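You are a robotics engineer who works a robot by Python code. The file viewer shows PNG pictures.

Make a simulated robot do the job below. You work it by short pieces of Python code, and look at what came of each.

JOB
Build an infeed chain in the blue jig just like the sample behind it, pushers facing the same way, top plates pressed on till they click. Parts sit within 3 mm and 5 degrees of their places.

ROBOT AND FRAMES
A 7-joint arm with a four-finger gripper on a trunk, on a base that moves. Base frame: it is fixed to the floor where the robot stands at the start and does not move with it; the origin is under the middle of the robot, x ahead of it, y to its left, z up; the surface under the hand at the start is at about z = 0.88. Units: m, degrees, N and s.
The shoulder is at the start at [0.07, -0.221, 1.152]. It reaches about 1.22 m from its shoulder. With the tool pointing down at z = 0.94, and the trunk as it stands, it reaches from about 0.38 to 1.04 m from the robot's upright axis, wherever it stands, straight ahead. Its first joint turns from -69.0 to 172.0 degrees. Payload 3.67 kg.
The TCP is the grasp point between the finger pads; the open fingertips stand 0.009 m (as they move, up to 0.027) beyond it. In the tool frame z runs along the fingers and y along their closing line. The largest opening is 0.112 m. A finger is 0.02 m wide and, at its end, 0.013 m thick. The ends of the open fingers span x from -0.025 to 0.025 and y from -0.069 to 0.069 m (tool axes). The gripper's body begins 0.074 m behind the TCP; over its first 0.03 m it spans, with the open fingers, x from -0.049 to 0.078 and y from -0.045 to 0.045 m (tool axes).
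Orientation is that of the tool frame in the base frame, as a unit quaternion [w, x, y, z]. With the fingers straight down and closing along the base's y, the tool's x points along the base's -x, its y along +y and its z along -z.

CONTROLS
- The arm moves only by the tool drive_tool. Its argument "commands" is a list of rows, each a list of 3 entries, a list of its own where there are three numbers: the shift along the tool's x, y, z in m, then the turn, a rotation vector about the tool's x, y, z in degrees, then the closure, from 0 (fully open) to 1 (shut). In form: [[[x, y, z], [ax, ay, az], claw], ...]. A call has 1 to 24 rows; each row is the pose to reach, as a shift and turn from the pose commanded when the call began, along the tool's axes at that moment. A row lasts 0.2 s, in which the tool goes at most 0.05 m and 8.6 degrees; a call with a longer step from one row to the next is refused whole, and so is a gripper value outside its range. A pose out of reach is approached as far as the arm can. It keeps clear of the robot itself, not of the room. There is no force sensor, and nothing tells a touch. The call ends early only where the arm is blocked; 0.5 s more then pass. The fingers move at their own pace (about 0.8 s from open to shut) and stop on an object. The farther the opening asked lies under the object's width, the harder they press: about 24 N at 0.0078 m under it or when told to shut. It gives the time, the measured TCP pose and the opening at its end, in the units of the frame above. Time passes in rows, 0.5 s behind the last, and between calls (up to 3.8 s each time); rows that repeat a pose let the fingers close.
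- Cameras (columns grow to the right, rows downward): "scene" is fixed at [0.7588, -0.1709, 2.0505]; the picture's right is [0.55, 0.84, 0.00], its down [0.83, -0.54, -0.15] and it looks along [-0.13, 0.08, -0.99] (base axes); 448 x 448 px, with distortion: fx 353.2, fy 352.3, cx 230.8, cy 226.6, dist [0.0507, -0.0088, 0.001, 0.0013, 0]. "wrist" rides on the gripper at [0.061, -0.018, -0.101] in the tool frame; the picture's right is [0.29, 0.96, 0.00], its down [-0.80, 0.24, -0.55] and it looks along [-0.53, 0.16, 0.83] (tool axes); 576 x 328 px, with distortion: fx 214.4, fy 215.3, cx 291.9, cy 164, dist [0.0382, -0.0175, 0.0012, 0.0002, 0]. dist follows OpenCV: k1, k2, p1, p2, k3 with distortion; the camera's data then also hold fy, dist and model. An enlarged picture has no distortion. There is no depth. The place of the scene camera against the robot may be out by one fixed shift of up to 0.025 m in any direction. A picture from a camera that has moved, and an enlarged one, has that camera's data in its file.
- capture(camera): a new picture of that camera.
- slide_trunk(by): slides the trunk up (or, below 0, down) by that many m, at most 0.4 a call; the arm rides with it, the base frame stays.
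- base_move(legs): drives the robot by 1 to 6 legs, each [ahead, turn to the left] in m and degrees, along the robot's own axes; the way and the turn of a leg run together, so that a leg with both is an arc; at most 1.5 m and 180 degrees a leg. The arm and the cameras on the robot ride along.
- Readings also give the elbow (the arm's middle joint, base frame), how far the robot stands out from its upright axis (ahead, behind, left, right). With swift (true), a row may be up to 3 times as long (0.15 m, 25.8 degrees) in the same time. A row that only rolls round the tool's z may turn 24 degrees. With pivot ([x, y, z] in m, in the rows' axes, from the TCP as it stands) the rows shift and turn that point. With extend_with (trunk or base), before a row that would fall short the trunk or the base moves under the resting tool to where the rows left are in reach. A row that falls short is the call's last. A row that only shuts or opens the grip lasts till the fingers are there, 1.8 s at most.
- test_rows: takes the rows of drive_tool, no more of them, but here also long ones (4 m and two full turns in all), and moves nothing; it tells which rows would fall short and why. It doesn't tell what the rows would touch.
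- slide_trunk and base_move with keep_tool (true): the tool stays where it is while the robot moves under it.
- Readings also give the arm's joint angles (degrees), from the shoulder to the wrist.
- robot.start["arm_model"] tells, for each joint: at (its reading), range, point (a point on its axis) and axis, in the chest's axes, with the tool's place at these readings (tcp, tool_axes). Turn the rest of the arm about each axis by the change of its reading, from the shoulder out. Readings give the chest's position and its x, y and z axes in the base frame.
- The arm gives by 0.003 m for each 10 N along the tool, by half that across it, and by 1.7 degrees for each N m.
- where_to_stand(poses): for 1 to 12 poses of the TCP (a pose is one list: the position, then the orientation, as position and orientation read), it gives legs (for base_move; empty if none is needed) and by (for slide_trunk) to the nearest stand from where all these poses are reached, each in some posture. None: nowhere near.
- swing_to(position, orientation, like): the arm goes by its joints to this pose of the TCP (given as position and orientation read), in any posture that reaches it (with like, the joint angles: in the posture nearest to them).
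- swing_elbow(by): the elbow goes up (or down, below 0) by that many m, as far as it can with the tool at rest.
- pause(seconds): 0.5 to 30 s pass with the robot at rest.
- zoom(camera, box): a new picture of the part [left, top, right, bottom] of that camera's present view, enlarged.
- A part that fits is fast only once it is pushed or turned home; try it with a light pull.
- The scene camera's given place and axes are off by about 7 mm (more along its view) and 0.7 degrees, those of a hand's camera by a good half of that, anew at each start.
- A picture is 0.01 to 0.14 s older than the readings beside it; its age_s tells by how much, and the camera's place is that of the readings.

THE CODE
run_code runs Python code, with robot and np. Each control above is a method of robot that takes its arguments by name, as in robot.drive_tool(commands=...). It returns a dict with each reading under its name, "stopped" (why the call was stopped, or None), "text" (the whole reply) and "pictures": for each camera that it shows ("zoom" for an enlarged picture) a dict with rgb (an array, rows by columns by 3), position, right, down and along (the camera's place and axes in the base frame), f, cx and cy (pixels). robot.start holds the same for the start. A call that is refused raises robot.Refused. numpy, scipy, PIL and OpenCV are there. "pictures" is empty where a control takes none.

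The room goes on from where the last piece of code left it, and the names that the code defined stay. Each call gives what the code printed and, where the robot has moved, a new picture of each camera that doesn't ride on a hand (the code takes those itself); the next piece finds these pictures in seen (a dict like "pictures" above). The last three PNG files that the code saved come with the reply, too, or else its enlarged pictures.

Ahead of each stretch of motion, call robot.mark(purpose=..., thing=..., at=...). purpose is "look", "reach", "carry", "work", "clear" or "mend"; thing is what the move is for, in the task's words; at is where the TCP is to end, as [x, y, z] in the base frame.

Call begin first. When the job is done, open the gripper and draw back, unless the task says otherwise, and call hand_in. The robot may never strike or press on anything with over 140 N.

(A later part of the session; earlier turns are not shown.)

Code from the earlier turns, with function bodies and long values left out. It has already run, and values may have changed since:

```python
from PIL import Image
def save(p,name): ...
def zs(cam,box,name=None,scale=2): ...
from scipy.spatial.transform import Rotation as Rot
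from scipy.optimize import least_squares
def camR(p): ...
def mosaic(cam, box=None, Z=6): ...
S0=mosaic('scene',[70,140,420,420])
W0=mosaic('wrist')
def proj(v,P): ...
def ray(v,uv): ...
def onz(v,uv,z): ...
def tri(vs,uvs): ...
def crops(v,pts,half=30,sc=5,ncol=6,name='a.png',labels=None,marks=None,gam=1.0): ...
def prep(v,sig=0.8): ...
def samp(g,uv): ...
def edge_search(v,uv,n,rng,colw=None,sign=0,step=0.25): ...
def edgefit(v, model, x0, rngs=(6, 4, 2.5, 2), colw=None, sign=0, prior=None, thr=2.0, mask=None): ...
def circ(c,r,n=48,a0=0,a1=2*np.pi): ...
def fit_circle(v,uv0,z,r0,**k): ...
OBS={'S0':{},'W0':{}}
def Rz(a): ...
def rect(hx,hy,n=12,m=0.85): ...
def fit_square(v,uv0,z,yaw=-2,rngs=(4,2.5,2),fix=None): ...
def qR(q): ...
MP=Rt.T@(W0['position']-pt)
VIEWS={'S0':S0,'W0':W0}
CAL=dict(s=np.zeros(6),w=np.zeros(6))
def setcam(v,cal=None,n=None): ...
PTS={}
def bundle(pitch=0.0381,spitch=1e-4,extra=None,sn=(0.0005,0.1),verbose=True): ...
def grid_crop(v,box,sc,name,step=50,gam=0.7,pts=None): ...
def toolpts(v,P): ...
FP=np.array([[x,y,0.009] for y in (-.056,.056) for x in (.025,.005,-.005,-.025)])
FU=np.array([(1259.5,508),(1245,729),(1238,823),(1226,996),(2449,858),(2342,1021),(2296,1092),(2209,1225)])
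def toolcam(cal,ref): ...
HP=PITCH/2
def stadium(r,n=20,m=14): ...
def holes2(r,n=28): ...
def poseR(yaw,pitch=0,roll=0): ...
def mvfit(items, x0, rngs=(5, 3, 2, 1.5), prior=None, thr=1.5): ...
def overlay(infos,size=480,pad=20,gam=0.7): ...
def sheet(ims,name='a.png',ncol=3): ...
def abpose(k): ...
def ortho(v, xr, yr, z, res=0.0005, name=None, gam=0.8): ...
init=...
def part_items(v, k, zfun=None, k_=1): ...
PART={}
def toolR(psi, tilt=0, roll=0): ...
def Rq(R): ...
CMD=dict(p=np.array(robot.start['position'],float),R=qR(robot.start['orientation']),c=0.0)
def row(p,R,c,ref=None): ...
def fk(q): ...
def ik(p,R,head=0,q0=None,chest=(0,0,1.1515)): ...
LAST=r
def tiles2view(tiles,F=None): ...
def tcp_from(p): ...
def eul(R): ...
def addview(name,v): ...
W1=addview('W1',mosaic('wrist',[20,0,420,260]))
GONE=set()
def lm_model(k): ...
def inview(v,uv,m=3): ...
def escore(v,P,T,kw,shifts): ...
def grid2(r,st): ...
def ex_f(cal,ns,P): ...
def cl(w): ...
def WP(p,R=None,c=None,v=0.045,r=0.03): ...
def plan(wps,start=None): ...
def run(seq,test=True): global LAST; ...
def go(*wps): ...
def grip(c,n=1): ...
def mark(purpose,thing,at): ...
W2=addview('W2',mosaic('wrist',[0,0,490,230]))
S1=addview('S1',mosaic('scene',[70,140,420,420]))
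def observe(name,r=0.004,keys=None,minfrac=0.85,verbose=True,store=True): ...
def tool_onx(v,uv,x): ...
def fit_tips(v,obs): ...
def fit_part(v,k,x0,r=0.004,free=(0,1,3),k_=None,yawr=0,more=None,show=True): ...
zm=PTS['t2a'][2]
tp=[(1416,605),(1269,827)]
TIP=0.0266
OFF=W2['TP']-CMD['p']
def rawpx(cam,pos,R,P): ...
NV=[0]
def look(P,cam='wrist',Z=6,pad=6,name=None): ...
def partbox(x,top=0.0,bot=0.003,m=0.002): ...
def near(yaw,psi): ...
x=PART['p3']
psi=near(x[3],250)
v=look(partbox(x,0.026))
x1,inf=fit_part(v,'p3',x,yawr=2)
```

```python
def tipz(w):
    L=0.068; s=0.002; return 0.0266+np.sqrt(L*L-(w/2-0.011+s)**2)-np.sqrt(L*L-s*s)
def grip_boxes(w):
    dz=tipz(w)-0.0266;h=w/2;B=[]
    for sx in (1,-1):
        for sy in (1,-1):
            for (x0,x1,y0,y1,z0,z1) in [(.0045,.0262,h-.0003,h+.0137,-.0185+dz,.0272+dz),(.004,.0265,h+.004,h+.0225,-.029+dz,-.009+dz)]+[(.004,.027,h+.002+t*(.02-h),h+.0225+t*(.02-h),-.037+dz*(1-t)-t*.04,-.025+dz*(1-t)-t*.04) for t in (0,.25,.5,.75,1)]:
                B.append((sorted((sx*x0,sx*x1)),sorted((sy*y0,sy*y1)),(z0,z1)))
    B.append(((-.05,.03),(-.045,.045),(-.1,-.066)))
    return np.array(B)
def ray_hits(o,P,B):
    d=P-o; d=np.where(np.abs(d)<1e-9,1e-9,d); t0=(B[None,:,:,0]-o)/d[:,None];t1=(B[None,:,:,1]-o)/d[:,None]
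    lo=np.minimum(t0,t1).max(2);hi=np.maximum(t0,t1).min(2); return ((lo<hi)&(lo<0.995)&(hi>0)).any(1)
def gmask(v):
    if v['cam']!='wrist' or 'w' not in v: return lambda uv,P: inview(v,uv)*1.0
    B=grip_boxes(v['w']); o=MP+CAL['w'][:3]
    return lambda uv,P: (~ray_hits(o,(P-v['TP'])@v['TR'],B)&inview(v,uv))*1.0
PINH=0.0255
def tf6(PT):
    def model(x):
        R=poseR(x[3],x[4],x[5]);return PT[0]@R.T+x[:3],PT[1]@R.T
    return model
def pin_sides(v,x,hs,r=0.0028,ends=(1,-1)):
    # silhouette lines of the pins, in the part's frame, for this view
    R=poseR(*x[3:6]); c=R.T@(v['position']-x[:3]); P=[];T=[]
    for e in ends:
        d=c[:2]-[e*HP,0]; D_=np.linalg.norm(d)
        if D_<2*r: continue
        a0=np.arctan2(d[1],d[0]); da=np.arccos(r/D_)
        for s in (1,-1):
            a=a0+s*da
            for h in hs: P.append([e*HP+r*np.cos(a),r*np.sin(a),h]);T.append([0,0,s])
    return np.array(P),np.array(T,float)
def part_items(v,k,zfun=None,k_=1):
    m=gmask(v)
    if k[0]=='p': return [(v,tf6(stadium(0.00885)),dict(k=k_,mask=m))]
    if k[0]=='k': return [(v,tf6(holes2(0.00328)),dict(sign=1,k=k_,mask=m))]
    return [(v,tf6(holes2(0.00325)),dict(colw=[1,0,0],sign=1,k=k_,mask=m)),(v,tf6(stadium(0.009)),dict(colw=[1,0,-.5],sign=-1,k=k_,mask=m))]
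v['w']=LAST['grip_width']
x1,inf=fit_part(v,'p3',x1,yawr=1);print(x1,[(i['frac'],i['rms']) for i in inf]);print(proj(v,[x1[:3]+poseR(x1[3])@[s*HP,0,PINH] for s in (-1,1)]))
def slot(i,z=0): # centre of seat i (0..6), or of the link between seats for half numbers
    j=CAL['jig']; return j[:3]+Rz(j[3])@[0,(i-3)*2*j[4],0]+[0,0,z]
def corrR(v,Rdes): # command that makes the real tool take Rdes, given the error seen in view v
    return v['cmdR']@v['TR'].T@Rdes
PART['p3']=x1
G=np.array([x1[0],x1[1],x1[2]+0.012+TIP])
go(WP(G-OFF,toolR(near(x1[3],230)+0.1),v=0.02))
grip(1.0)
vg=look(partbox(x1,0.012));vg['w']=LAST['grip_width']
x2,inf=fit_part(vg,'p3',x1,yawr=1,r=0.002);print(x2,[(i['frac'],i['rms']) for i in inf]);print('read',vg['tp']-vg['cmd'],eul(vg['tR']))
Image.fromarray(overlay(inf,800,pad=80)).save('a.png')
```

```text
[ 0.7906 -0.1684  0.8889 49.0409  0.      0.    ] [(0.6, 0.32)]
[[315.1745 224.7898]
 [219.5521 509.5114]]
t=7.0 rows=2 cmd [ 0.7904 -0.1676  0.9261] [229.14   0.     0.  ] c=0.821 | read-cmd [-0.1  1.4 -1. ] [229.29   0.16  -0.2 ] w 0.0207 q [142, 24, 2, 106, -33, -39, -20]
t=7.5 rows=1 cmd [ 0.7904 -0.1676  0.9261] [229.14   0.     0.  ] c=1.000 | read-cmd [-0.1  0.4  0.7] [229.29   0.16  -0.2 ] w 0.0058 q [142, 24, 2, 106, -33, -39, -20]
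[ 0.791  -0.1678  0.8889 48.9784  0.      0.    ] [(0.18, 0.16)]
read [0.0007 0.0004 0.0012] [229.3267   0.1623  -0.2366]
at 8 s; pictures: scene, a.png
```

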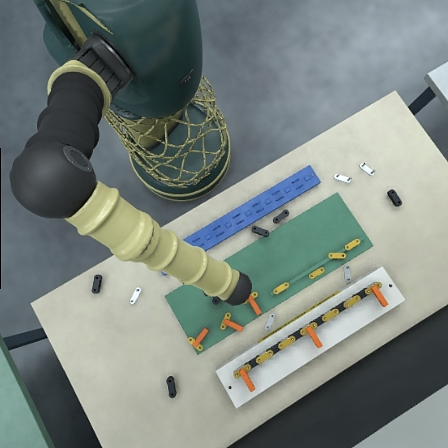

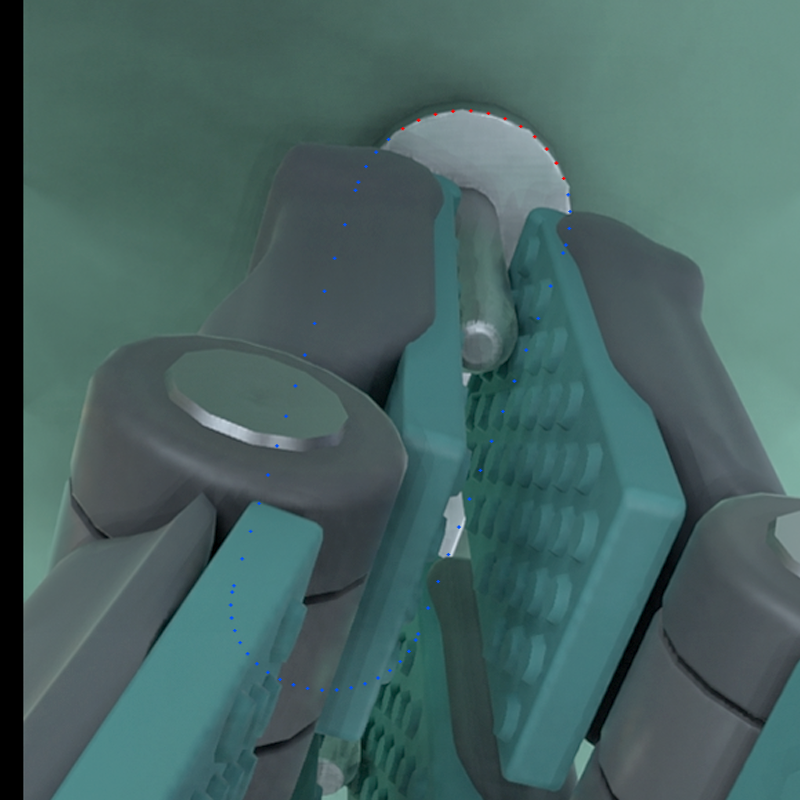

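```python
def intool(v,x):
    R=v['TR'].T@poseR(*x[3:6]); return (x[:3]-v['TP'])@v['TR'],R
hp,hR=intool(vg,x2);print('in hand',hp*1e3,Rot.from_matrix(hR).as_euler('ZYX',degrees=True))
j=CAL['jig'];JR=Rz(j[3])
W0['w']=W1['w']=0.112;W2['w']=0.0221
def jigedge(x):
    t=np.linspace(-0.29,0.29,200);o=np.ones(200)
    P=np.concatenate([np.stack([x[0]*o,t,x[2]*o],1),np.stack([x[1]*o,t,x[2]*o],1)]);T=np.concatenate([np.stack([0*o,o,0*o],1),np.stack([0*o,-o,0*o],1)])
    return P@JR.T+j[:3],T@JR.T
x,inf=mvfit([(v,jigedge,dict(mask=gmask(v),colw=[0,0,1],sign=0,thr=0.5)) for v in (S1,W0,W1,W2)],[0.035,-0.035,-0.003],rngs=(4,3,2));print(x,[(i['frac'],i['rms']) for i in inf])
def ribs(x,slots=range(7)):
    P0,T0=rect(x[0],x[1],n=8,m=0.8);P=[];T=[]
    for i in slots:
        for s in (1,-1): P.append(P0+[s*x[2],(i-3)*2*j[4],x[3]]);T.append(T0)
    return np.concatenate(P)@JR.T+j[:3],np.concatenate(T)@JR.T
xr,inf=mvfit([(v,ribs,dict(mask=gmask(v),sign=-1,thr=0.5)) for v in (S1,W0,W1,W2)],[0.0008,0.0125,0.012,0.001],rngs=(3,2,1.5));print(xr,[(i['frac'],i['rms']) for i in inf])
def boxpts(hx,hy,c,zs):
    return np.concatenate([rect(hx,hy,10,1)[0]+[c[0],c[1],z] for z in zs])@JR.T+j[:3]
pts=np.concatenate([boxpts(0.008,0.0095,(0,-1.5*2*j[4]),[-0.003]),boxpts(.002,.014,(0.012,-2*2*j[4]),[-0.003]),boxpts(.002,.014,(-0.012,-2*2*j[4]),[-0.003])])
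grid_crop(W2,[2480,300,2950,880],2.5,'a.png',pts=np.r_[proj(W2,pts),inf[3]['uv']])
```

```text
in hand [-0.8193 -0.0523 38.5979] [-179.6524    0.1637  179.7644]
[ 0.0341 -0.0343 -0.004 ] [(0.52, 0.46), (0.98, 0.31), (0.6, 0.33), (0.15, 0.46)]
[0.0009 0.0123 0.012  0.0023] [(0.72, 0.3), (0.97, 0.29), (0.61, 0.27), (0.2, 0.36)]
at 8 s; pictures: a.png
```

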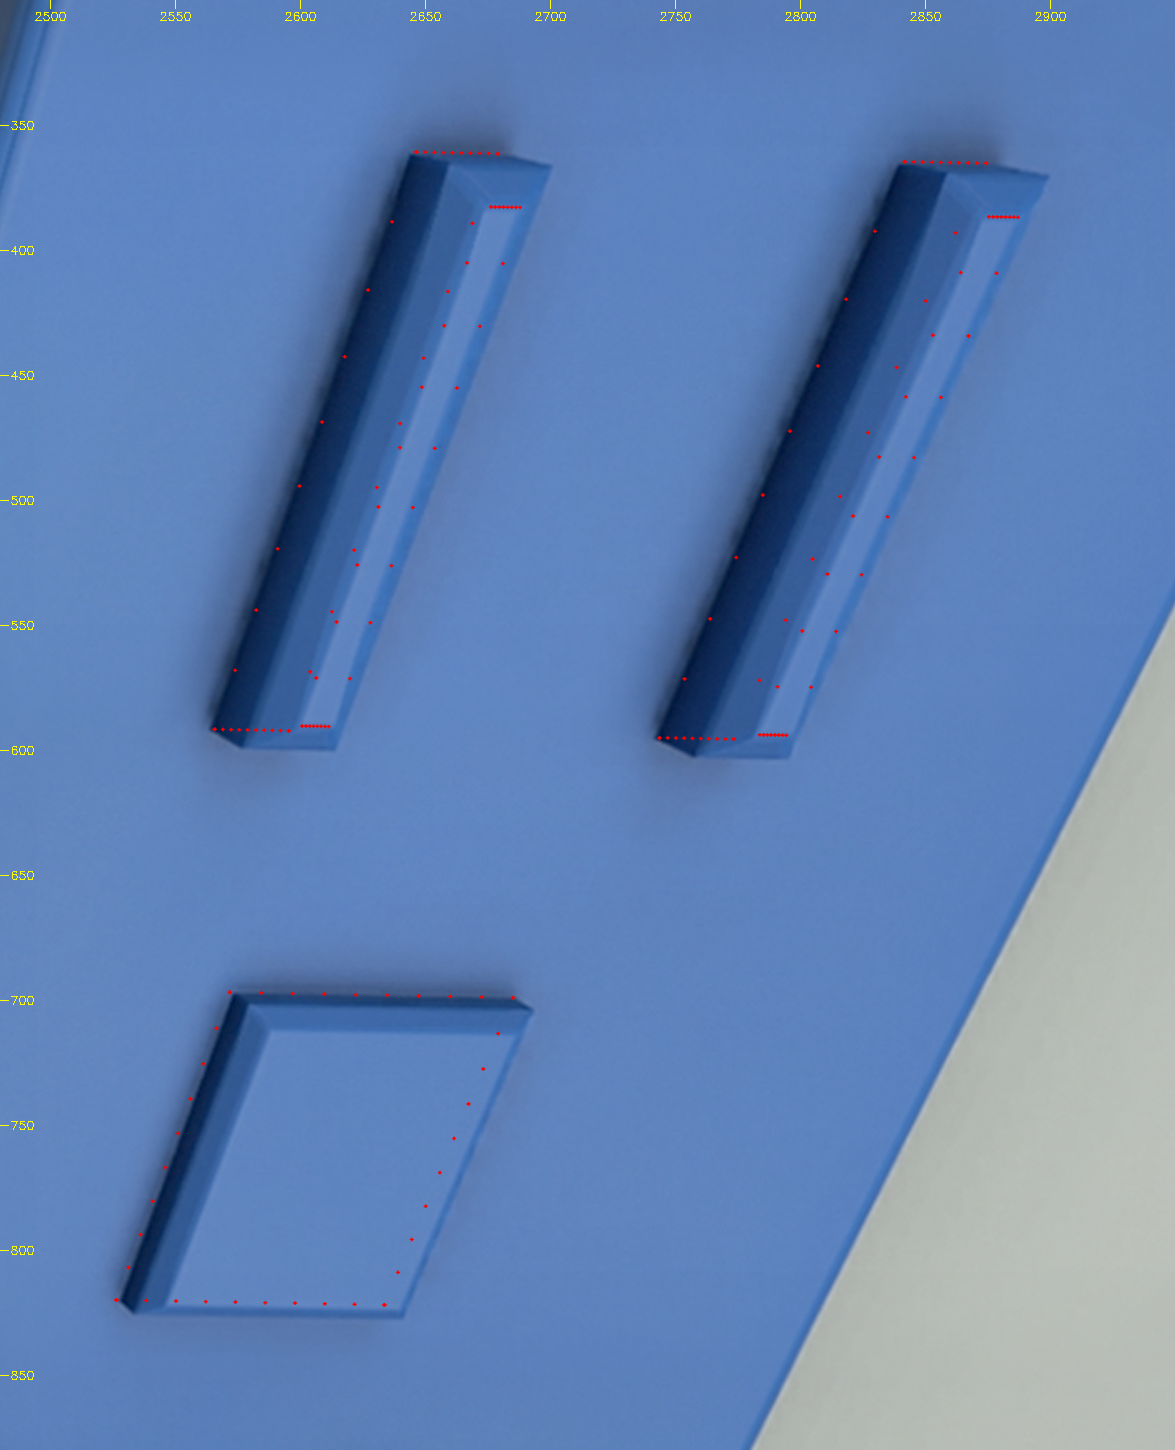

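```python
FLOOR=-0.0027; PT=0.003
def jig_model(near_i,span=1.6):
    j=CAL['jig'];P=[];T=[]
    for i in range(8):
        if abs(i-0.5-near_i)<=span: a,b=rect(0.00695,0.00845,14);P.append(a+[0,(i-0.5-near_i)*2*j[4],0]);T.append(b)
    for i in range(7):
        if abs(i-near_i)<=span:
            for s in (1,-1): a,b=rect(0.00085,0.0123,10,0.8);P.append(a+[s*0.012,(i-near_i)*2*j[4],0.0023]);T.append(b)
    return np.concatenate(P),np.concatenate(T)
def part_boxes(x,kind):
    if kind=='p': return np.array([((-.0285,.0285),(-.0095,.0095),(-.003,0.0003)),((.0158,.0223),(-.0032,.0032),(0,.026)),((-.0223,-.0158),(-.0032,.0032),(0,.026))])
    if kind=='k': return np.array([((-.030,.030),(-.011,.011),(-.019,0.0003))])
    if kind=='t': return np.array([((-.0285,.0285),(-.0095,.0095),(-.0032,0.0003))])
    if kind=='u': return np.array([((-.0285,.0285),(-.0095,.0095),(-.0032,0.0003)),((-.009,.009),(-.056,.009),(0,.02))])
def omask(v,objs):
    gm=gmask(v)
    def m(uv,P):
        w=gm(uv,P)
        for x,kind in objs:
            R=poseR(*x[3:6]); w=w*~ray_hits((v['position']-x[:3])@R,(P-x[:3])@R,part_boxes(x,kind))
        return w
    return m
def fit_jig(v,i,objs=(),r=0.003,zs=0.0005,yaws=0.1):
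    x0=np.r_[slot(i),CAL['jig'][3],0,0]; PTm=jig_model(i); m=omask(v,objs); P,T=tf6(PTm)(x0)
    keep=(m(proj(v,P),P)>0)&(((P-v['position'])@v['R'][:,2])>0.03); model=tf6((PTm[0][keep],PTm[1][keep]))
    kw=dict(sign=-1,k=2,thr=0.35,mask=m,cap=2.5); G=grid2(r,0.00015); sc=escore(v,*model(x0),kw,G)
    x,inf=mvfit([(v,model,kw)],x0+np.r_[G[sc.argmax()],0,0,0],rngs=(2,1.5,1.2),prior=lambda x:[(x[2]-x0[2])/zs,(x[3]-x0[3])/yaws,x[4]/1e-3,x[5]/1e-3])
    return x,inf,x-x0
def held(v,hp,hR): # part pose from its pose in the tool
    e=Rot.from_matrix(v['TR']@hR).as_euler('ZYX',degrees=True); return np.r_[v['TP']+v['TR']@hp,e]
def tool_for(p,yaw,hp,hR,psi0):
    best=None
    for y in (yaw,yaw+180):
        R=Rz(y)@hR.T; d=abs((eul(R)[0]-psi0+180)%360-180)
        if best is None or d<best[0]: best=(d,np.array(p)-R@hp,R)
    return best[1],best[2]
GONE.add('p3')
JY=CAL['jig'][3]+90
hR=Rz(180)@Rot.from_euler('x',180,degrees=True).as_matrix(); hR=np.round(hR)
tp_,tR_=tool_for(slot(2,FLOOR+PT),JY,hp,hR,268);print(tp_,eul(tR_))
mark('carry','pin plate',tp_)
H=tp_+[0,0,0.009]-OFF
go(WP(CMD['p']+[0,0,0.045],r=0.03),WP(H+[0,0,0.025],tR_,r=0.025),WP(H,v=0.02))
v=look(np.r_[slot(2)+[[.02,-.095,0],[-.02,-.095,0],[.02,.04,0],[-.02,.04,0]]]);v['w']=LAST['grip_width']
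xh=held(v,hp,hR);xh2,inf=fit_part(v,'p',xh,r=0.001,free=(0,1));print('held',xh2-xh,[(i['frac'],i['rms']) for i in inf])
xj,inj,dj=fit_jig(v,2,[(xh2,'p')]);print('jig',dj,[(i['frac'],i['rms']) for i in inj],len(inj[0]['uv']));print('read',v['tp']-v['cmd'],eul(v['tR']))
Image.fromarray(overlay(inf+inj,1000,pad=30)).save('a.png')
```

```text
[ 0.6175 -0.1131  0.9351] [267.9183   0.       0.    ]
t=9.8 rows=9 cmd [ 0.6173 -0.1123  0.9428] [267.92   0.     0.  ] c=1.000 | read-cmd [0.  1.3 0.7] [267.89  -0.24  -0.09] w 0.0058 q [152, 23, 6, 129, -48, -32, -34]
held [-0.0002 -0.0001 -0.      0.     -0.     -0.    ] [(0.13, 0.32)]
jig [-0.0008 -0.0015 -0.0002 -0.0147 -0.      0.    ] [(0.8, 0.29)] 98
read [0.001  0.0014 0.0015] [267.8355  -0.1731  -0.132 ]
at 10 s; pictures: scene, a.png
```

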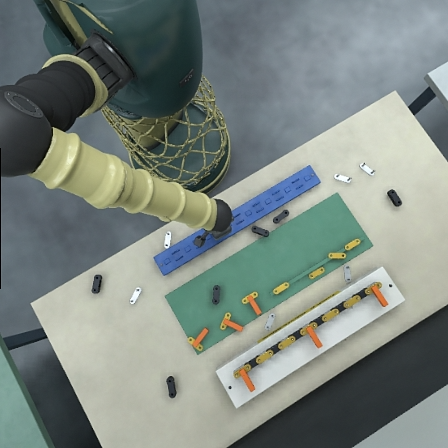

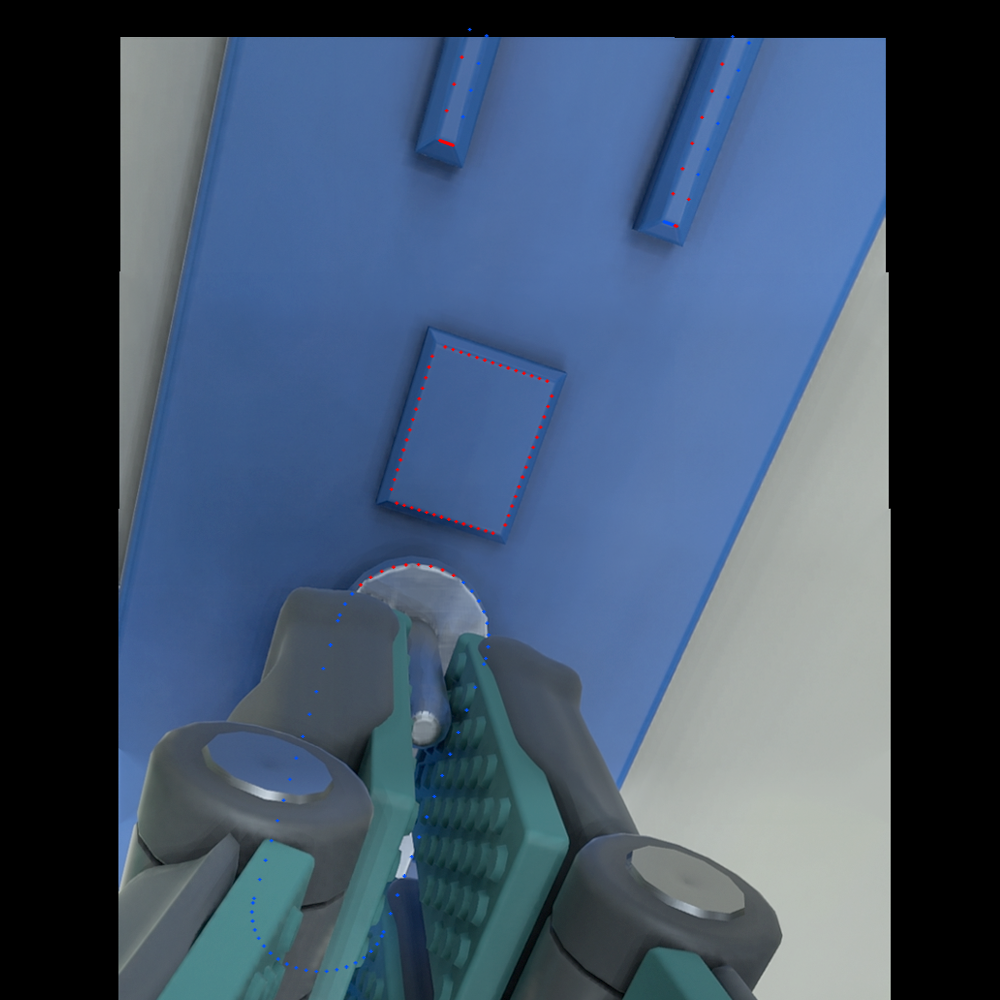

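```python
def jigview(i,objs=(),held_=None,**k):
    s=np.sign(CMD['R'][1,0]) if abs(CMD['R'][1,0])>0.5 else 0
    v=look(slot(i)+np.array([[a,b,0] for a in (-.018,.018) for b in ((s*0.085,-s*0.02) if s else (-.05,.05))]));v['w']=LAST['grip_width']
    objs=list(objs)
    if held_: objs.append((held(v,*held_[:2]),held_[2]))
    xj,inj,dj=fit_jig(v,i,objs,**k)
    print('jig d',np.round(dj[:3]*1e3,2),round(dj[3],2),[(a['frac'],a['rms'],len(a['uv'])) for a in inj],'| real-cmd',np.round((OFF-dj[:3])*1e3,2),'read',np.round((v['tp']-v['cmd'])*1e3,1),np.round(eul(v['tR']),2))
    return v,xj,inj,dj
T=tp_+dj[:3]-OFF
go(WP(T+[0,0,0.006],r=0.002,v=0.01),WP(T,v=0.006))
v,xj,inj,dj=jigview(2,held_=(hp,hR,'p'))
xh=held(v,hp,hR);xh2,inf=fit_part(v,'p',xh,r=0.001,free=(0,1));print('held',xh2-xh,[(i['frac'],i['rms']) for i in inf])
print('part - seat',(xh2[:3]-xj[:3]-[0,0,FLOOR+PT])*1e3)
Image.fromarray(overlay(inf+inj,1000,pad=30)).save('a.png')
```

```text
t=10.7 rows=2 cmd [ 0.6164 -0.1139  0.9336] [267.92   0.     0.  ] c=1.000 | read-cmd [-0.5  1.2  1.2] [267.89  -0.08  -0.08] w 0.0058 q [151, 23, 6, 129, -48, -31, -34]
jig d [-0.88 -0.95 -0.26] -0.01 [(0.75, 0.3, 99)] | real-cmd [1.09 0.22 1.62] read [1.9 0.6 2.8] [267.73  -0.07  -0.11]
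held [-0.0001 -0.     -0.     -0.     -0.     -0.    ] [(0.18, 0.18)]
part - seat [-0.1195 -0.5561  0.1028]
at 11 s; pictures: scene, a.png
```

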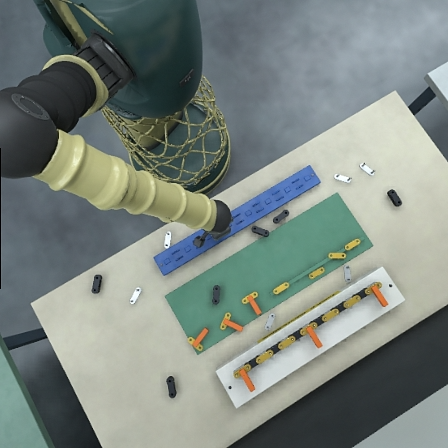

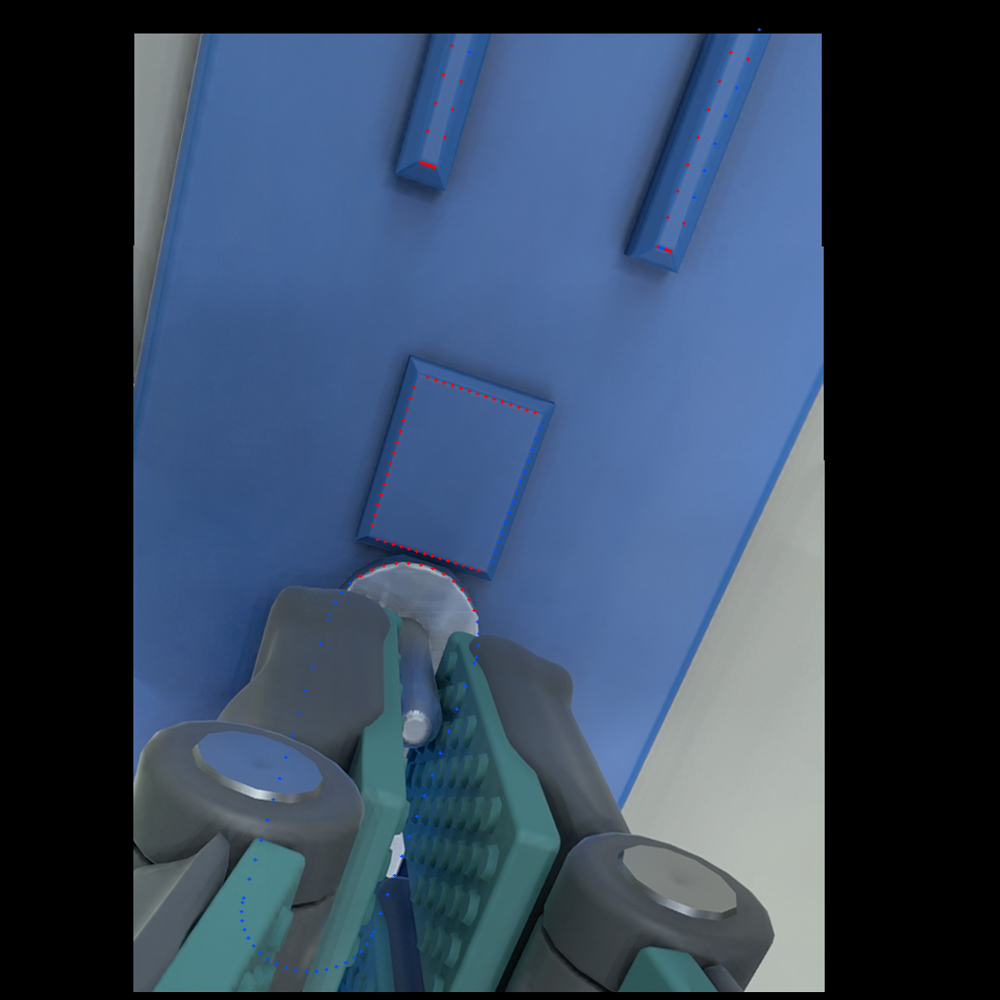

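```python
ZT=0.8797;ZM=ZT+0.006
OFF=np.array([0.0007,0.0,0.0014])
zs_={'p':ZT+0.003,'k':PTS['k3a'][2],'t':PTS['t1a'][2],'u':PTS['t2a'][2]}
for k,(a,b,z) in init.items():
    if k in GONE: continue
    z={'k1':PTS['k1a'][2],'k2':(PTS['k2a'][2]+PTS['k2b'][2])/2,'t2':PTS['t2a'][2]}.get(k,zs_[k[0]])
    A,B=onz(S0,[a,b],z);c=(A+B)/2;yaw=np.degrees(np.arctan2(*(B-A)[1::-1]))
    x,inf=fit_part(S0,k,[*c,yaw,-6.8 if k=='k2' else 0,0],r=0.0015,yawr=1);PART[k]=x;print(k,x,inf[0]['frac'])
def sheetfit(inf,name='a.png',size=700,pad=60): Image.fromarray(overlay(inf,size,pad=pad)).save(name)
def measure(k,top=0.0,r=0.004,yawr=3,free=(0,1,3),name='a.png'):
    x=PART[k]; v=look(partbox(x,top,m=0.004)); v['w']=LAST['grip_width']
    x1,inf=fit_part(v,k,x,r=r,yawr=yawr,free=free)
    vis=[round(float(it[2]['mask'](proj(v,it[1](x1)[0]),it[1](x1)[0]).mean()),2) for it in part_items(v,k)]
    print(k,'at',x1,'d',np.round((x1-x)[:3]*1e3,2),np.round((x1-x)[3:],2),[(i['frac'],i['rms']) for i in inf],'vis',vis,'read',np.round((v['tp']-v['cmd'])*1e3,1),np.round(eul(v['tR']),2))
    if name: sheetfit(inf,name)
    return v,x1,inf
def release(w,thing):
    mark('clear',thing,CMD['p']+[0,0,0.03]); grip(cl(w))
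def reach(k,psi,zhover,w,thing,zgrip,ztravel=0.975,R=None,dxy=(0,0)):
    x=PART[k]; R=toolR(psi) if R is None else R
    H=np.array([x[0]+dxy[0],x[1]+dxy[1],zhover])-OFF; mark('reach',thing,[H[0],H[1],zgrip])
    up=np.array([CMD['p'][0],CMD['p'][1],max(ztravel,CMD['p'][2]+0.005)])
    return go(WP(up,r=0.015),WP([H[0],H[1],max(ztravel,H[2]+0.012)],R,cl(w),r=0.015),WP(H,v=0.025))
release(0.02,'pin plate')
x=PART['p2']
reach('p2',near(x[3],300),x[2]+PINH+0.012+TIP,0.022,'pin plate',x[2]+0.014+TIP)
v,x1,inf=measure('p2',0.026)
def check_seat(i,kind='p',z=FLOOR+PT,name=None,yaw=None):
    x0=np.r_[slot(i,z),JY if yaw is None else yaw,0,0]; s=look(partbox(x0,0.026 if kind=='p' else 0.003),'scene')
    x,inf=fit_part(s,kind,x0,r=0.002,yawr=2); d=Rz(-CAL['jig'][3])@(x-x0)[:3]*1e3
    print('seat',i,'across %.2f along %.2f yaw %.2f'%(d[0],d[1],x[3]-x0[3]),[(a['frac'],a['rms']) for a in inf])
    return x,overlay(inf,400,pad=25)
_,im=check_seat(2);sheet([im],'b.png',1)
```

```text
p1 [  0.6464  -0.4444   0.8827 -60.2475   0.       0.    ] 0.9
p2 [  0.5506  -0.2655   0.8827 -38.2109  -0.       0.    ] 0.96
p4 [  0.9473  -0.1321   0.8827 -58.1803   0.      -0.    ] 0.96
p5 [  0.9583   0.1595   0.8827 -30.7829   0.      -0.    ] 0.84
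p6 [ 0.6932  0.3322  0.8827 38.0412  0.     -0.    ] 0.9
p7 [ 0.7131  0.4178  0.8827 16.655   0.      0.    ] 0.87
k1 [  0.7853  -0.2282   0.9044 -36.6156   0.       0.    ] 1.0
k2 [ 0.692   0.0014  0.9015 34.5931 -6.8    -0.    ] 0.96
k3 [ 0.6896  0.0857  0.8984 93.661  -0.      0.    ] 1.0
k4 [  0.5495  -0.5253   0.8984 -40.3274   0.      -0.    ] 1.0
k5 [  0.9401  -0.4893   0.8984 -20.7945   0.       0.    ] 1.0
k6 [ 0.8412  0.4312  0.8984 -4.9429  0.     -0.    ] 1.0
t1 [ 0.8799 -0.0457  0.8966 87.9952  0.     -0.    ] 1.0
t2 [ 0.9034  0.0775  0.8886 86.807   0.      0.    ] 1.0
t3 [ 0.8925  0.1619  0.8966 57.118   0.      0.    ] 1.0
t4 [ 0.8898  0.224   0.8966 87.7302  0.     -0.    ] 1.0
u1 [ 0.8751 -0.3633  0.8886 18.4523  0.      0.    ] 1.0
u2 [  0.8693  -0.2483   0.8886 122.2102  -0.       0.    ] 1.0
u3 [ 0.8513 -0.1446  0.8886 87.999   0.      0.    ] 1.0
t=11.3 rows=1 cmd [ 0.6164 -0.1139  0.9336] [267.92   0.     0.  ] c=0.821 | read-cmd [-1.7 -0.8  1.1] [267.89  -0.08  -0.08] w 0.0199 q [151, 23, 6, 130, -48, -31, -34]
t=14.7 rows=11 cmd [ 0.5499 -0.2655  0.9454] [321.79   0.     0.  ] c=0.804 | read-cmd [-0.9  0.7  0.2] [321.83  -0.25   0.03] w 0.0219 q [166, 31, -16, 138, -55, -30, -100]
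p2 at [  0.5516  -0.2663   0.8827 -38.632   -0.       0.    ] d [ 0.92 -0.78 -0.  ] [-0.42 -0.    0.  ] [(0.56, 0.29)] vis [0.68] read [-0.1  0.9  1.2] [321.7   -0.08   0.01]
seat 2 across -0.42 along -0.46 yaw -0.20 [(1.0, 0.16)]
at 15 s; pictures: scene, a.png, b.png
```

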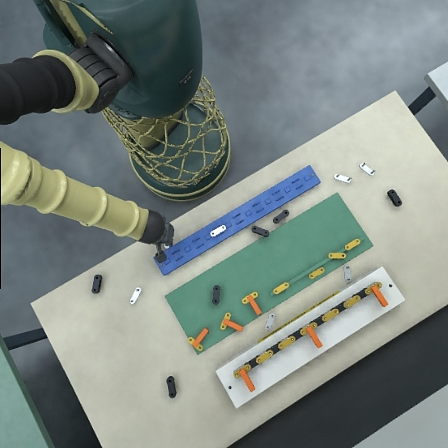

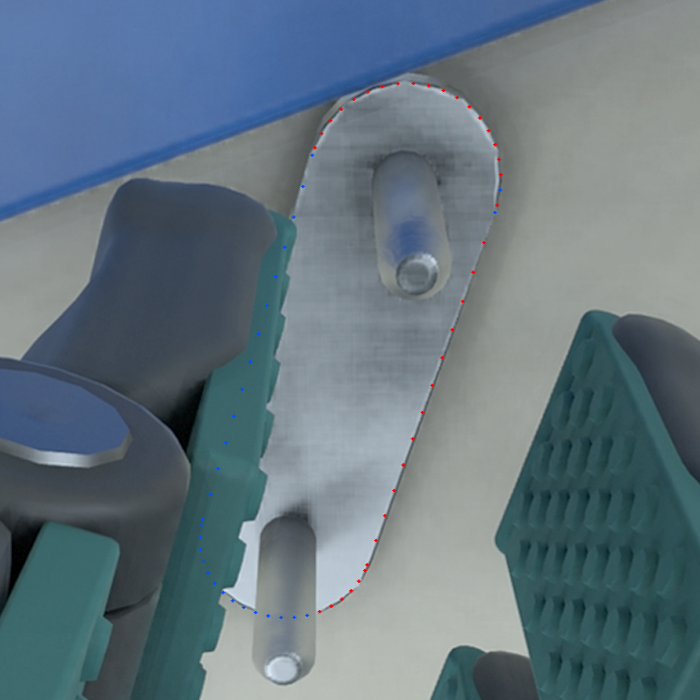

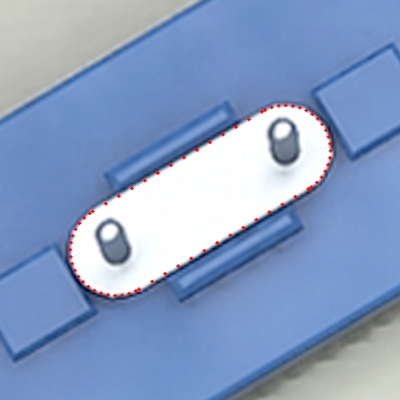

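```python
HRN=np.diag([1.,-1,-1])   # part x along tool x, part z up
def inhand_pin(x1):
    vg=look(partbox(x1,0.012));vg['w']=LAST['grip_width']
    yaw=eul(vg['TR'])[0]; x0=x1.copy();x0[3]=near(yaw,x1[3])
    x2,inf=fit_part(vg,'p',x0,r=0.002,free=(0,1)); hp=intool(vg,x2)[0]
    print('in hand',np.round(hp*1e3,2),[(i['frac'],i['rms']) for i in inf]); return vg,hp,inf
def carry(thing,tp_,tR_,dz,ztravel,lift=None):
    mark('carry',thing,tp_); H=tp_+[0,0,dz]-OFF
    up=np.array([CMD['p'][0],CMD['p'][1],ztravel]) if lift is None else lift
    return go(WP(up,r=0.015),WP([H[0],H[1],max(ztravel,H[2]+0.015)],tR_,r=0.015),WP(H,v=0.02))
def pick_pin(k,v,x1,i,psi_j,dg=0.012):
    global hp,hR,tp_,tR_,xj,dj
    PART[k]=x1; psi=eul(CMD['R'])[0]; psi+=near(x1[3],psi)-eul(v['TR'])[0]
    go(WP(np.array([x1[0],x1[1],x1[2]+dg+TIP])-OFF,toolR(psi),v=0.02)); grip(1.0)
    assert 0.004<LAST['grip_width']<0.0075
    vg,hp,inf=inhand_pin(x1); im=overlay(inf,500,pad=60); assert abs(hp[0])<0.003 and abs(hp[1])<0.001
    hp[1]=0;hR=HRN;GONE.add(k)
    tp_,tR_=tool_for(slot(i,FLOOR+PT),JY,hp,hR,psi_j)
    carry('pin plate',tp_,tR_,0.009,0.985)
    v,xj,inj,dj=jigview(i,held_=(hp,hR,'p'))
    xh=held(v,hp,hR);xh2,inf=fit_part(v,'p',xh,r=0.001,free=(0,1));print('held',np.round((xh2-xh)[:2]*1e3,2),[(a['frac'],a['rms']) for a in inf])
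    sheet([im,overlay(inf+inj,500,pad=30)],'a.png',2)
def lower_pin(i):
    global xj,dj
    T=tp_+dj[:3]*[1,1,0.5]-OFF
    go(WP(T+[0,0,0.006],r=0.002,v=0.01),WP(T,v=0.006))
    v,xj,inj,dj=jigview(i,held_=(hp,hR,'p'))
    xh=held(v,hp,hR);xh2,inf=fit_part(v,'p',xh,r=0.001,free=(0,1));e=(xh2[:3]-xj[:3]-[0,0,FLOOR+PT])*1e3
    print('held',np.round((xh2-xh)[:2]*1e3,2),[(a['frac'],a['rms']) for a in inf],'part - seat',np.round(e,2)); sheetfit(inf+inj,'b.png',600,30); return e
pick_pin('p2',v,x1,1,268,0.014)
```

```text
t=15.6 rows=2 cmd [ 0.5509 -0.2663  0.9219] [321.46   0.     0.  ] c=0.804 | read-cmd [-1.5  0.7 -0.5] [321.57  -0.29   0.14] w 0.0219 q [162, 30, -16, 138, -57, -26, -98]
t=16.1 rows=1 cmd [ 0.5509 -0.2663  0.9219] [321.46   0.     0.  ] c=1.000 | read-cmd [-1.4  0.3 -0.8] [321.46  -0.29   0.14] w 0.0059 q [162, 30, -16, 138, -57, -26, -98]
in hand [-0.74  0.34 40.6 ] [(0.19, 0.21)]
t=19.0 rows=12 cmd [ 0.614  -0.1891  0.9447] [267.92   0.     0.  ] c=1.000 | read-cmd [-1.3  2.1  0.8] [267.73   0.16   0.17] w 0.0059 q [155, 14, -10, 131, -22, -24, -67]
jig d [ 0.41 -1.18 -0.03] -0.0 [(0.76, 0.31, 98)] | real-cmd [0.29 1.18 1.43] read [1.4 0.4 1. ] [267.79   0.21   0.16]
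held [-0.16 -0.05] [(0.21, 0.24)]
at 19 s; pictures: scene, a.png
```

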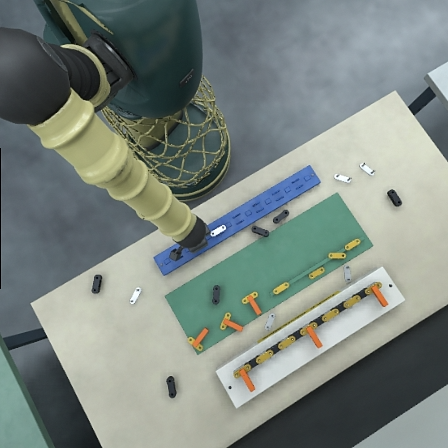

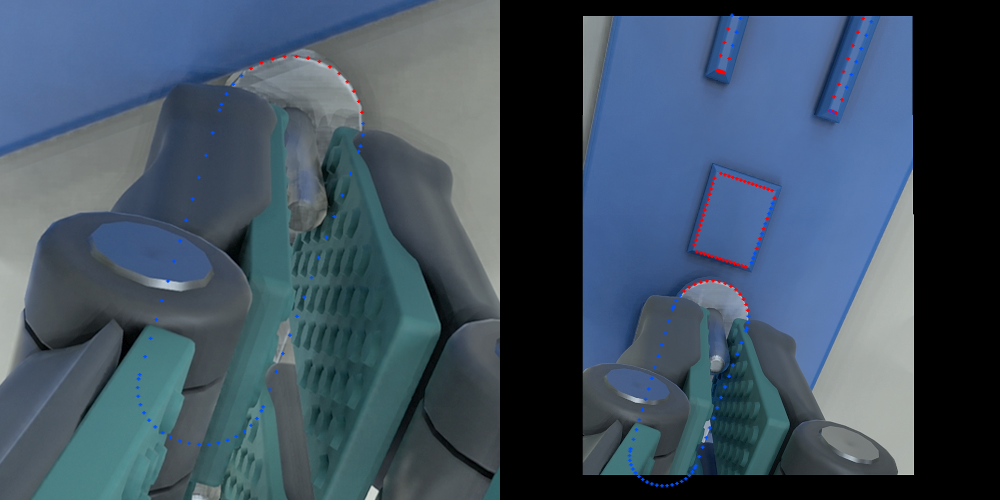

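```python
e=lower_pin(1)
assert np.abs(e[:2]).max()<0.8 and abs(e[2])<0.7
release(0.02,'pin plate')
x=PART['p1']
reach('p1',near(x[3],290),x[2]+PINH+0.012+TIP,0.022,'pin plate',x[2]+0.012+TIP)
v,x1,inf=measure('p1',0.026)
_,im=check_seat(1);sheet([im],'c.png',1)
```

```text
t=19.6 rows=2 cmd [ 0.6145 -0.1902  0.9357] [267.92   0.     0.  ] c=1.000 | read-cmd [1.2 1.7 1.1] [267.73   0.24   0.09] w 0.0059 q [154, 14, -10, 131, -22, -23, -67]
jig d [-0.19 -0.93 -0.91] -0.01 [(0.73, 0.23, 99)] | real-cmd [0.89 0.93 2.31] read [1.5 1.3 0.4] [267.81   0.22   0.07]
held [ 0.53 -0.55] [(0.13, 0.53)] part - seat [ 1.18 -0.96  0.9 ]
Traceback (most recent call last):
  File "code33", line 3, in <module>
    assert np.abs(e[:2]).max()<0.8 and abs(e[2])<0.7
           ^^^^^^^^^^^^^^^^^^^^^^^^^^^^^^^^^^^^^^^^^
AssertionError
at 20 s; pictures: scene, b.png
```

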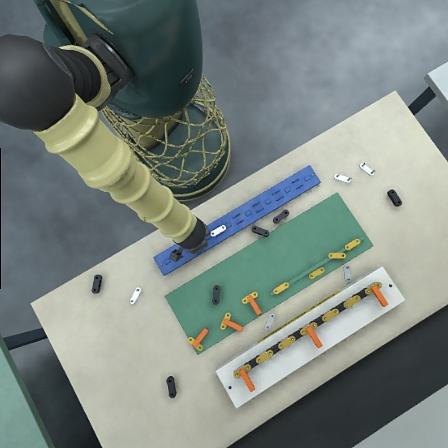

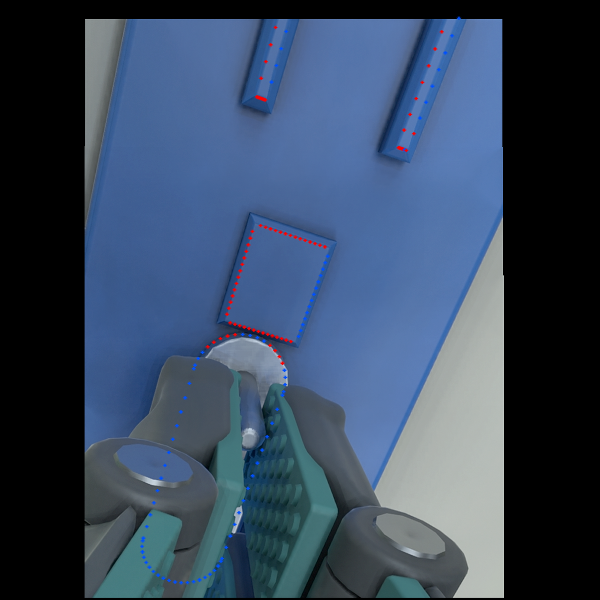

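```python
va=VIEWS['V%d'%NV[0]]
print([ (k,np.round(v_['cmd'],4)) for k,v_ in VIEWS.items() if 'cmd' in v_])
def around(v,P,half,sc,gam=0.7,pts=None):
    c=proj(v,P)[0]; return grid_crop(v,[c[0]-half,c[1]-half,c[0]-half+2*half,c[1]-half+2*half],sc,None,step=0,gam=gam,pts=pts)[:int(2*half*sc)-2,:int(2*half*sc)-2]
vb=VIEWS['V4']
sheet([around(v_,v_['TP']+v_['TR']@[0.032,0,0.04],220,2) for v_ in (vb,va)],'a.png',2)
```

```text
[('V1', array([ 0.7901, -0.1666,  0.9516])), ('V2', array([ 0.7904, -0.1676,  0.9261])), ('V3', array([ 0.6173, -0.1123,  0.9428])), ('V4', array([ 0.6164, -0.1139,  0.9336])), ('V5', array([ 0.5499, -0.2655,  0.9454])), ('V7', array([ 0.5509, -0.2663,  0.9219])), ('V8', array([ 0.614 , -0.1891,  0.9447])), ('V9', array([ 0.6145, -0.1902,  0.9357]))]
at 20 s; pictures: a.png
```

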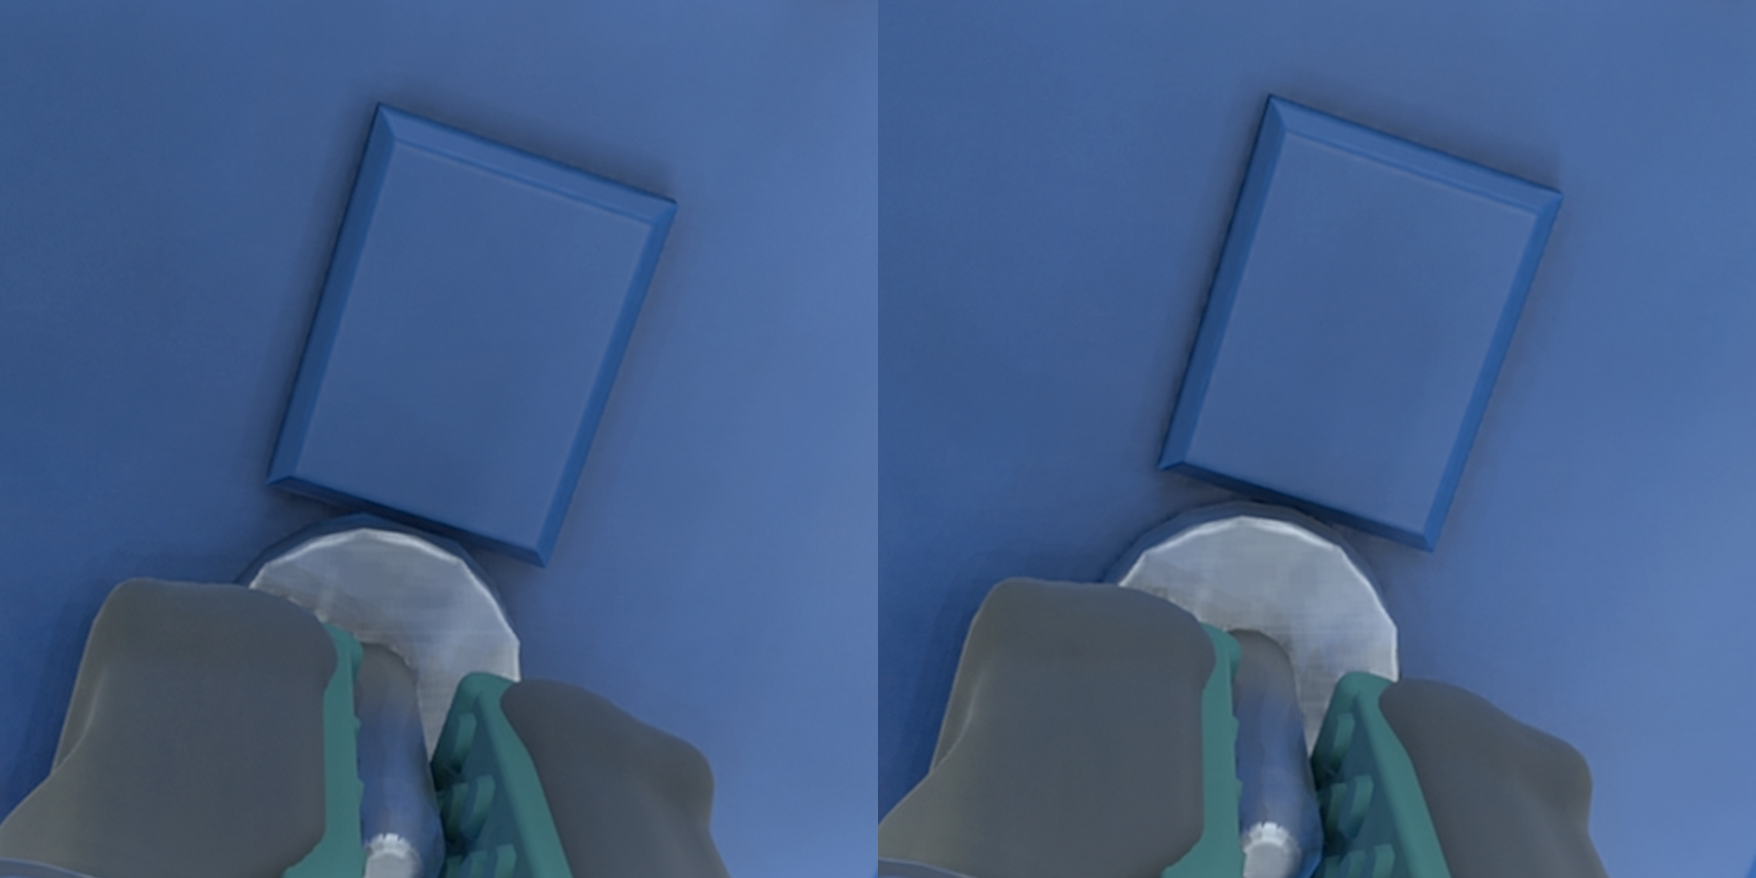

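```python
JD=np.array([0.00695,0.00845,0.00085,0.0123,0.012,0.0023])
def jig_model(near_i,span=1.6,d=None):
    d=JD if d is None else d; j=CAL['jig'];P=[];T=[]
    for i in range(8):
        if abs(i-0.5-near_i)<=span: a,b=rect(d[0],d[1],14);P.append(a+[0,(i-0.5-near_i)*2*j[4],0]);T.append(b)
    for i in range(7):
        if abs(i-near_i)<=span:
            for s in (1,-1): a,b=rect(d[2],d[3],12,0.8);P.append(a+[s*d[4],(i-near_i)*2*j[4],d[5]]);T.append(b)
    return np.concatenate(P),np.concatenate(T)
vs=[('V3',2),('V4',2),('V8',1),('V9',1),('W2',2),('W0',3),('W1',4)];items=[];x0=list(JD)
for n_,(vn,i) in enumerate(vs):
    v_=VIEWS[vn];xj_,_,d_=fit_jig(v_,i);x0+=list(d_[:3]);m=gmask(v_);P,T=tf6(jig_model(i))(xj_);keep=(m(proj(v_,P),P)>0)&(((P-v_['position'])@v_['R'][:,2])>0.03)
    def model(x,i=i,n_=n_,keep=keep):
        P,T=jig_model(i,d=x[:6]);return P[keep]@JR.T+slot(i)+x[6+3*n_:9+3*n_],T[keep]@JR.T
    items.append((v_,model,dict(sign=-1,k=2 if vn[0]=='V' else 1,thr=0.35,mask=m)))
x,inf=mvfit(items,x0,rngs=(2,2,1.5),prior=lambda x:[x[8+3*n_]/(0.003 if vs[n_][0][0]=='V' else 0.0003) for n_ in range(len(vs))])
print(x[:6]*1e3);print(x[6:].reshape(-1,3)*1e3,[(i['frac'],i['rms']) for i in inf]);JD=x[:6]
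def pin_edge(v):
    return [(v,tf6(stadium(0.0088)),dict(k=2,mask=gmask(v),sign=-1))]
release(0.02,'pin plate')
x=PART['p1']
reach('p1',near(x[3],290),x[2]+PINH+0.012+TIP,0.022,'pin plate',x[2]+0.012+TIP)
v,x1,inf=measure('p1',0.026)
_,im=check_seat(1);sheet([im],'c.png',1)
```

```text
[ 6.9052  8.4629  0.7834 12.2858 11.9809  2.2241]
[[-0.8122 -1.531  -0.1751]
 [-0.8396 -0.9408 -0.362 ]
 [ 0.4449 -1.1719 -0.1184]
 [-0.1297 -0.916  -1.0686]
 [-0.0882  0.0797 -0.1515]
 [-0.0026 -0.0208  0.0651]
 [-0.0186 -0.0005  0.0578]] [(0.88, 0.25), (0.94, 0.32), (0.92, 0.33), (0.97, 0.34), (0.88, 0.29), (0.98, 0.3), (0.99, 0.29)]
t=20.3 rows=1 cmd [ 0.6145 -0.1902  0.9357] [267.92   0.     0.  ] c=0.821 | read-cmd [-1.8  0.   0.4] [267.73   0.08   0.24] w 0.0199 q [154, 14, -10, 131, -22, -22, -67]
t=23.2 rows=10 cmd [ 0.6457 -0.4444  0.9454] [299.75   0.     0.  ] c=0.804 | read-cmd [-0.9  0.3 -0.7] [299.74  -0.1   -0.06] w 0.022 q [165, 35, -30, 119, -37, -35, -113]
p1 at [  0.6471  -0.445    0.8827 -60.1561   0.       0.    ] d [ 0.7  -0.57 -0.  ] [ 0.09 -0.    0.  ] [(0.62, 0.32)] vis [0.68] read [-0.1 -0.3  1.1] [299.66   0.1   -0.14]
seat 1 across 0.24 along -0.53 yaw -0.06 [(1.0, 0.2)]
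at 23 s; pictures: scene, a.png, c.png
```

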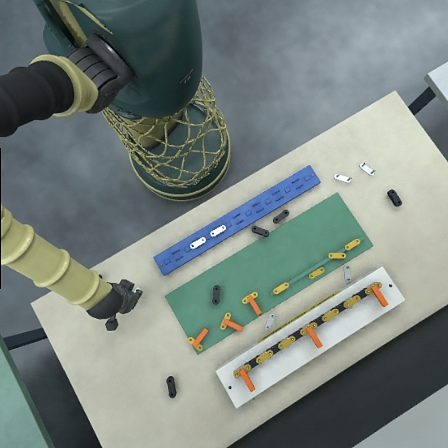

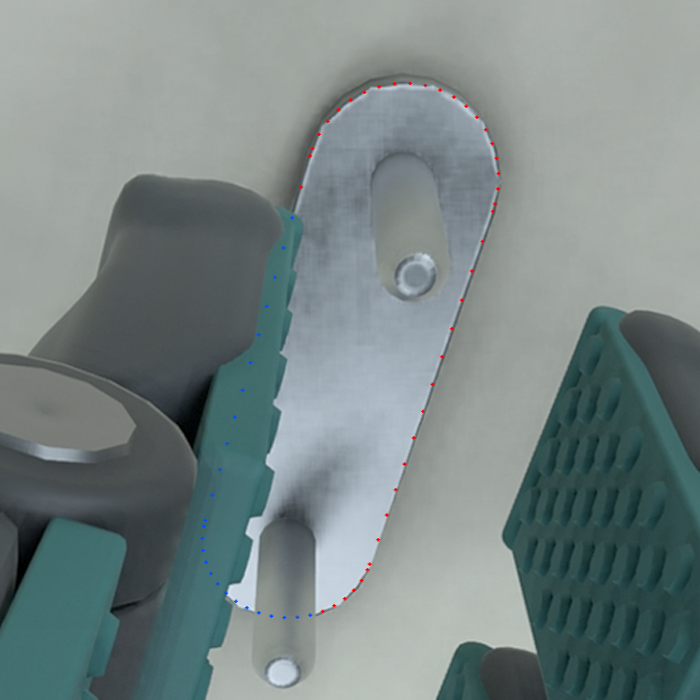

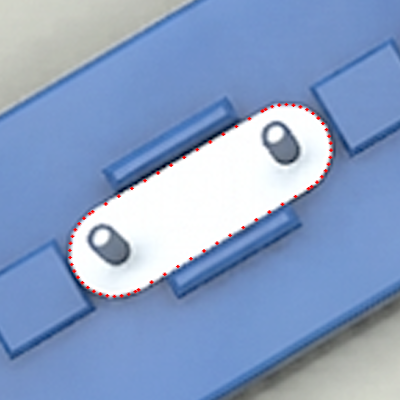

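```python
def held_pin(v):
    xh=held(v,hp,hR); x,inf=mvfit(pin_edge(v),xh,rngs=(2,1.5),prior=lambda x:np.r_[(x-xh)[:2]/0.001,(x-xh)[2]/1e-6,(x-xh)[3:]/1e-3],thr=0.6)
    print('held',np.round((x-xh)[:2]*1e3,2),[(a['frac'],a['rms']) for a in inf]); return x,inf
def lower_pin(i,bias=(0,0.0002,0)):
    global xj,dj
    T=tp_+dj[:3]*[1,1,0.5]-OFF+bias
    go(WP(T+[0,0,0.006],r=0.002,v=0.01),WP(T,v=0.006))
    v,xj,inj,dj=jigview(i,held_=(hp,hR,'p'))
    xh2,inf=held_pin(v);e=(xh2[:3]-xj[:3]-[0,0,FLOOR+PT])*1e3
    print('part - seat',np.round(e,2)); Image.fromarray(around(v,v['TP']+v['TR']@[0.032,0,0.04],220,1.3)).save('b.png'); return e
pick_pin('p1',v,x1,0,268,0.012)
```

```text
t=24.1 rows=2 cmd [ 0.6464 -0.445   0.9199] [299.94   0.     0.  ] c=0.804 | read-cmd [-0.2  1.   0.7] [299.74  -0.1   -0.06] w 0.022 q [162, 36, -30, 118, -38, -32, -112]
t=24.9 rows=1 cmd [ 0.6464 -0.445   0.9199] [299.94   0.     0.  ] c=1.000 | read-cmd [-0.5  0.6  0.5] [299.74  -0.1   -0.06] w 0.0062 q [162, 36, -30, 118, -38, -32, -112]
in hand [ 0.61 -0.5  38.6 ] [(0.13, 0.39)]
t=27.4 rows=10 cmd [ 0.6113 -0.2638  0.9427] [267.92   0.     0.  ] c=1.000 | read-cmd [-1.   0.3 -0.2] [267.89   0.     0.  ] w 0.0062 q [156, 15, -20, 130, -12, -22, -85]
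jig d [ 0.49 -0.52 -0.04] -0.0 [(1.0, 0.18, 56)] | real-cmd [0.21 0.52 1.44] read [-0.   0.4  1. ] [267.88   0.15  -0.02]
held [-0.21  0.68] [(0.21, 0.33)]
at 27 s; pictures: scene, a.png
```

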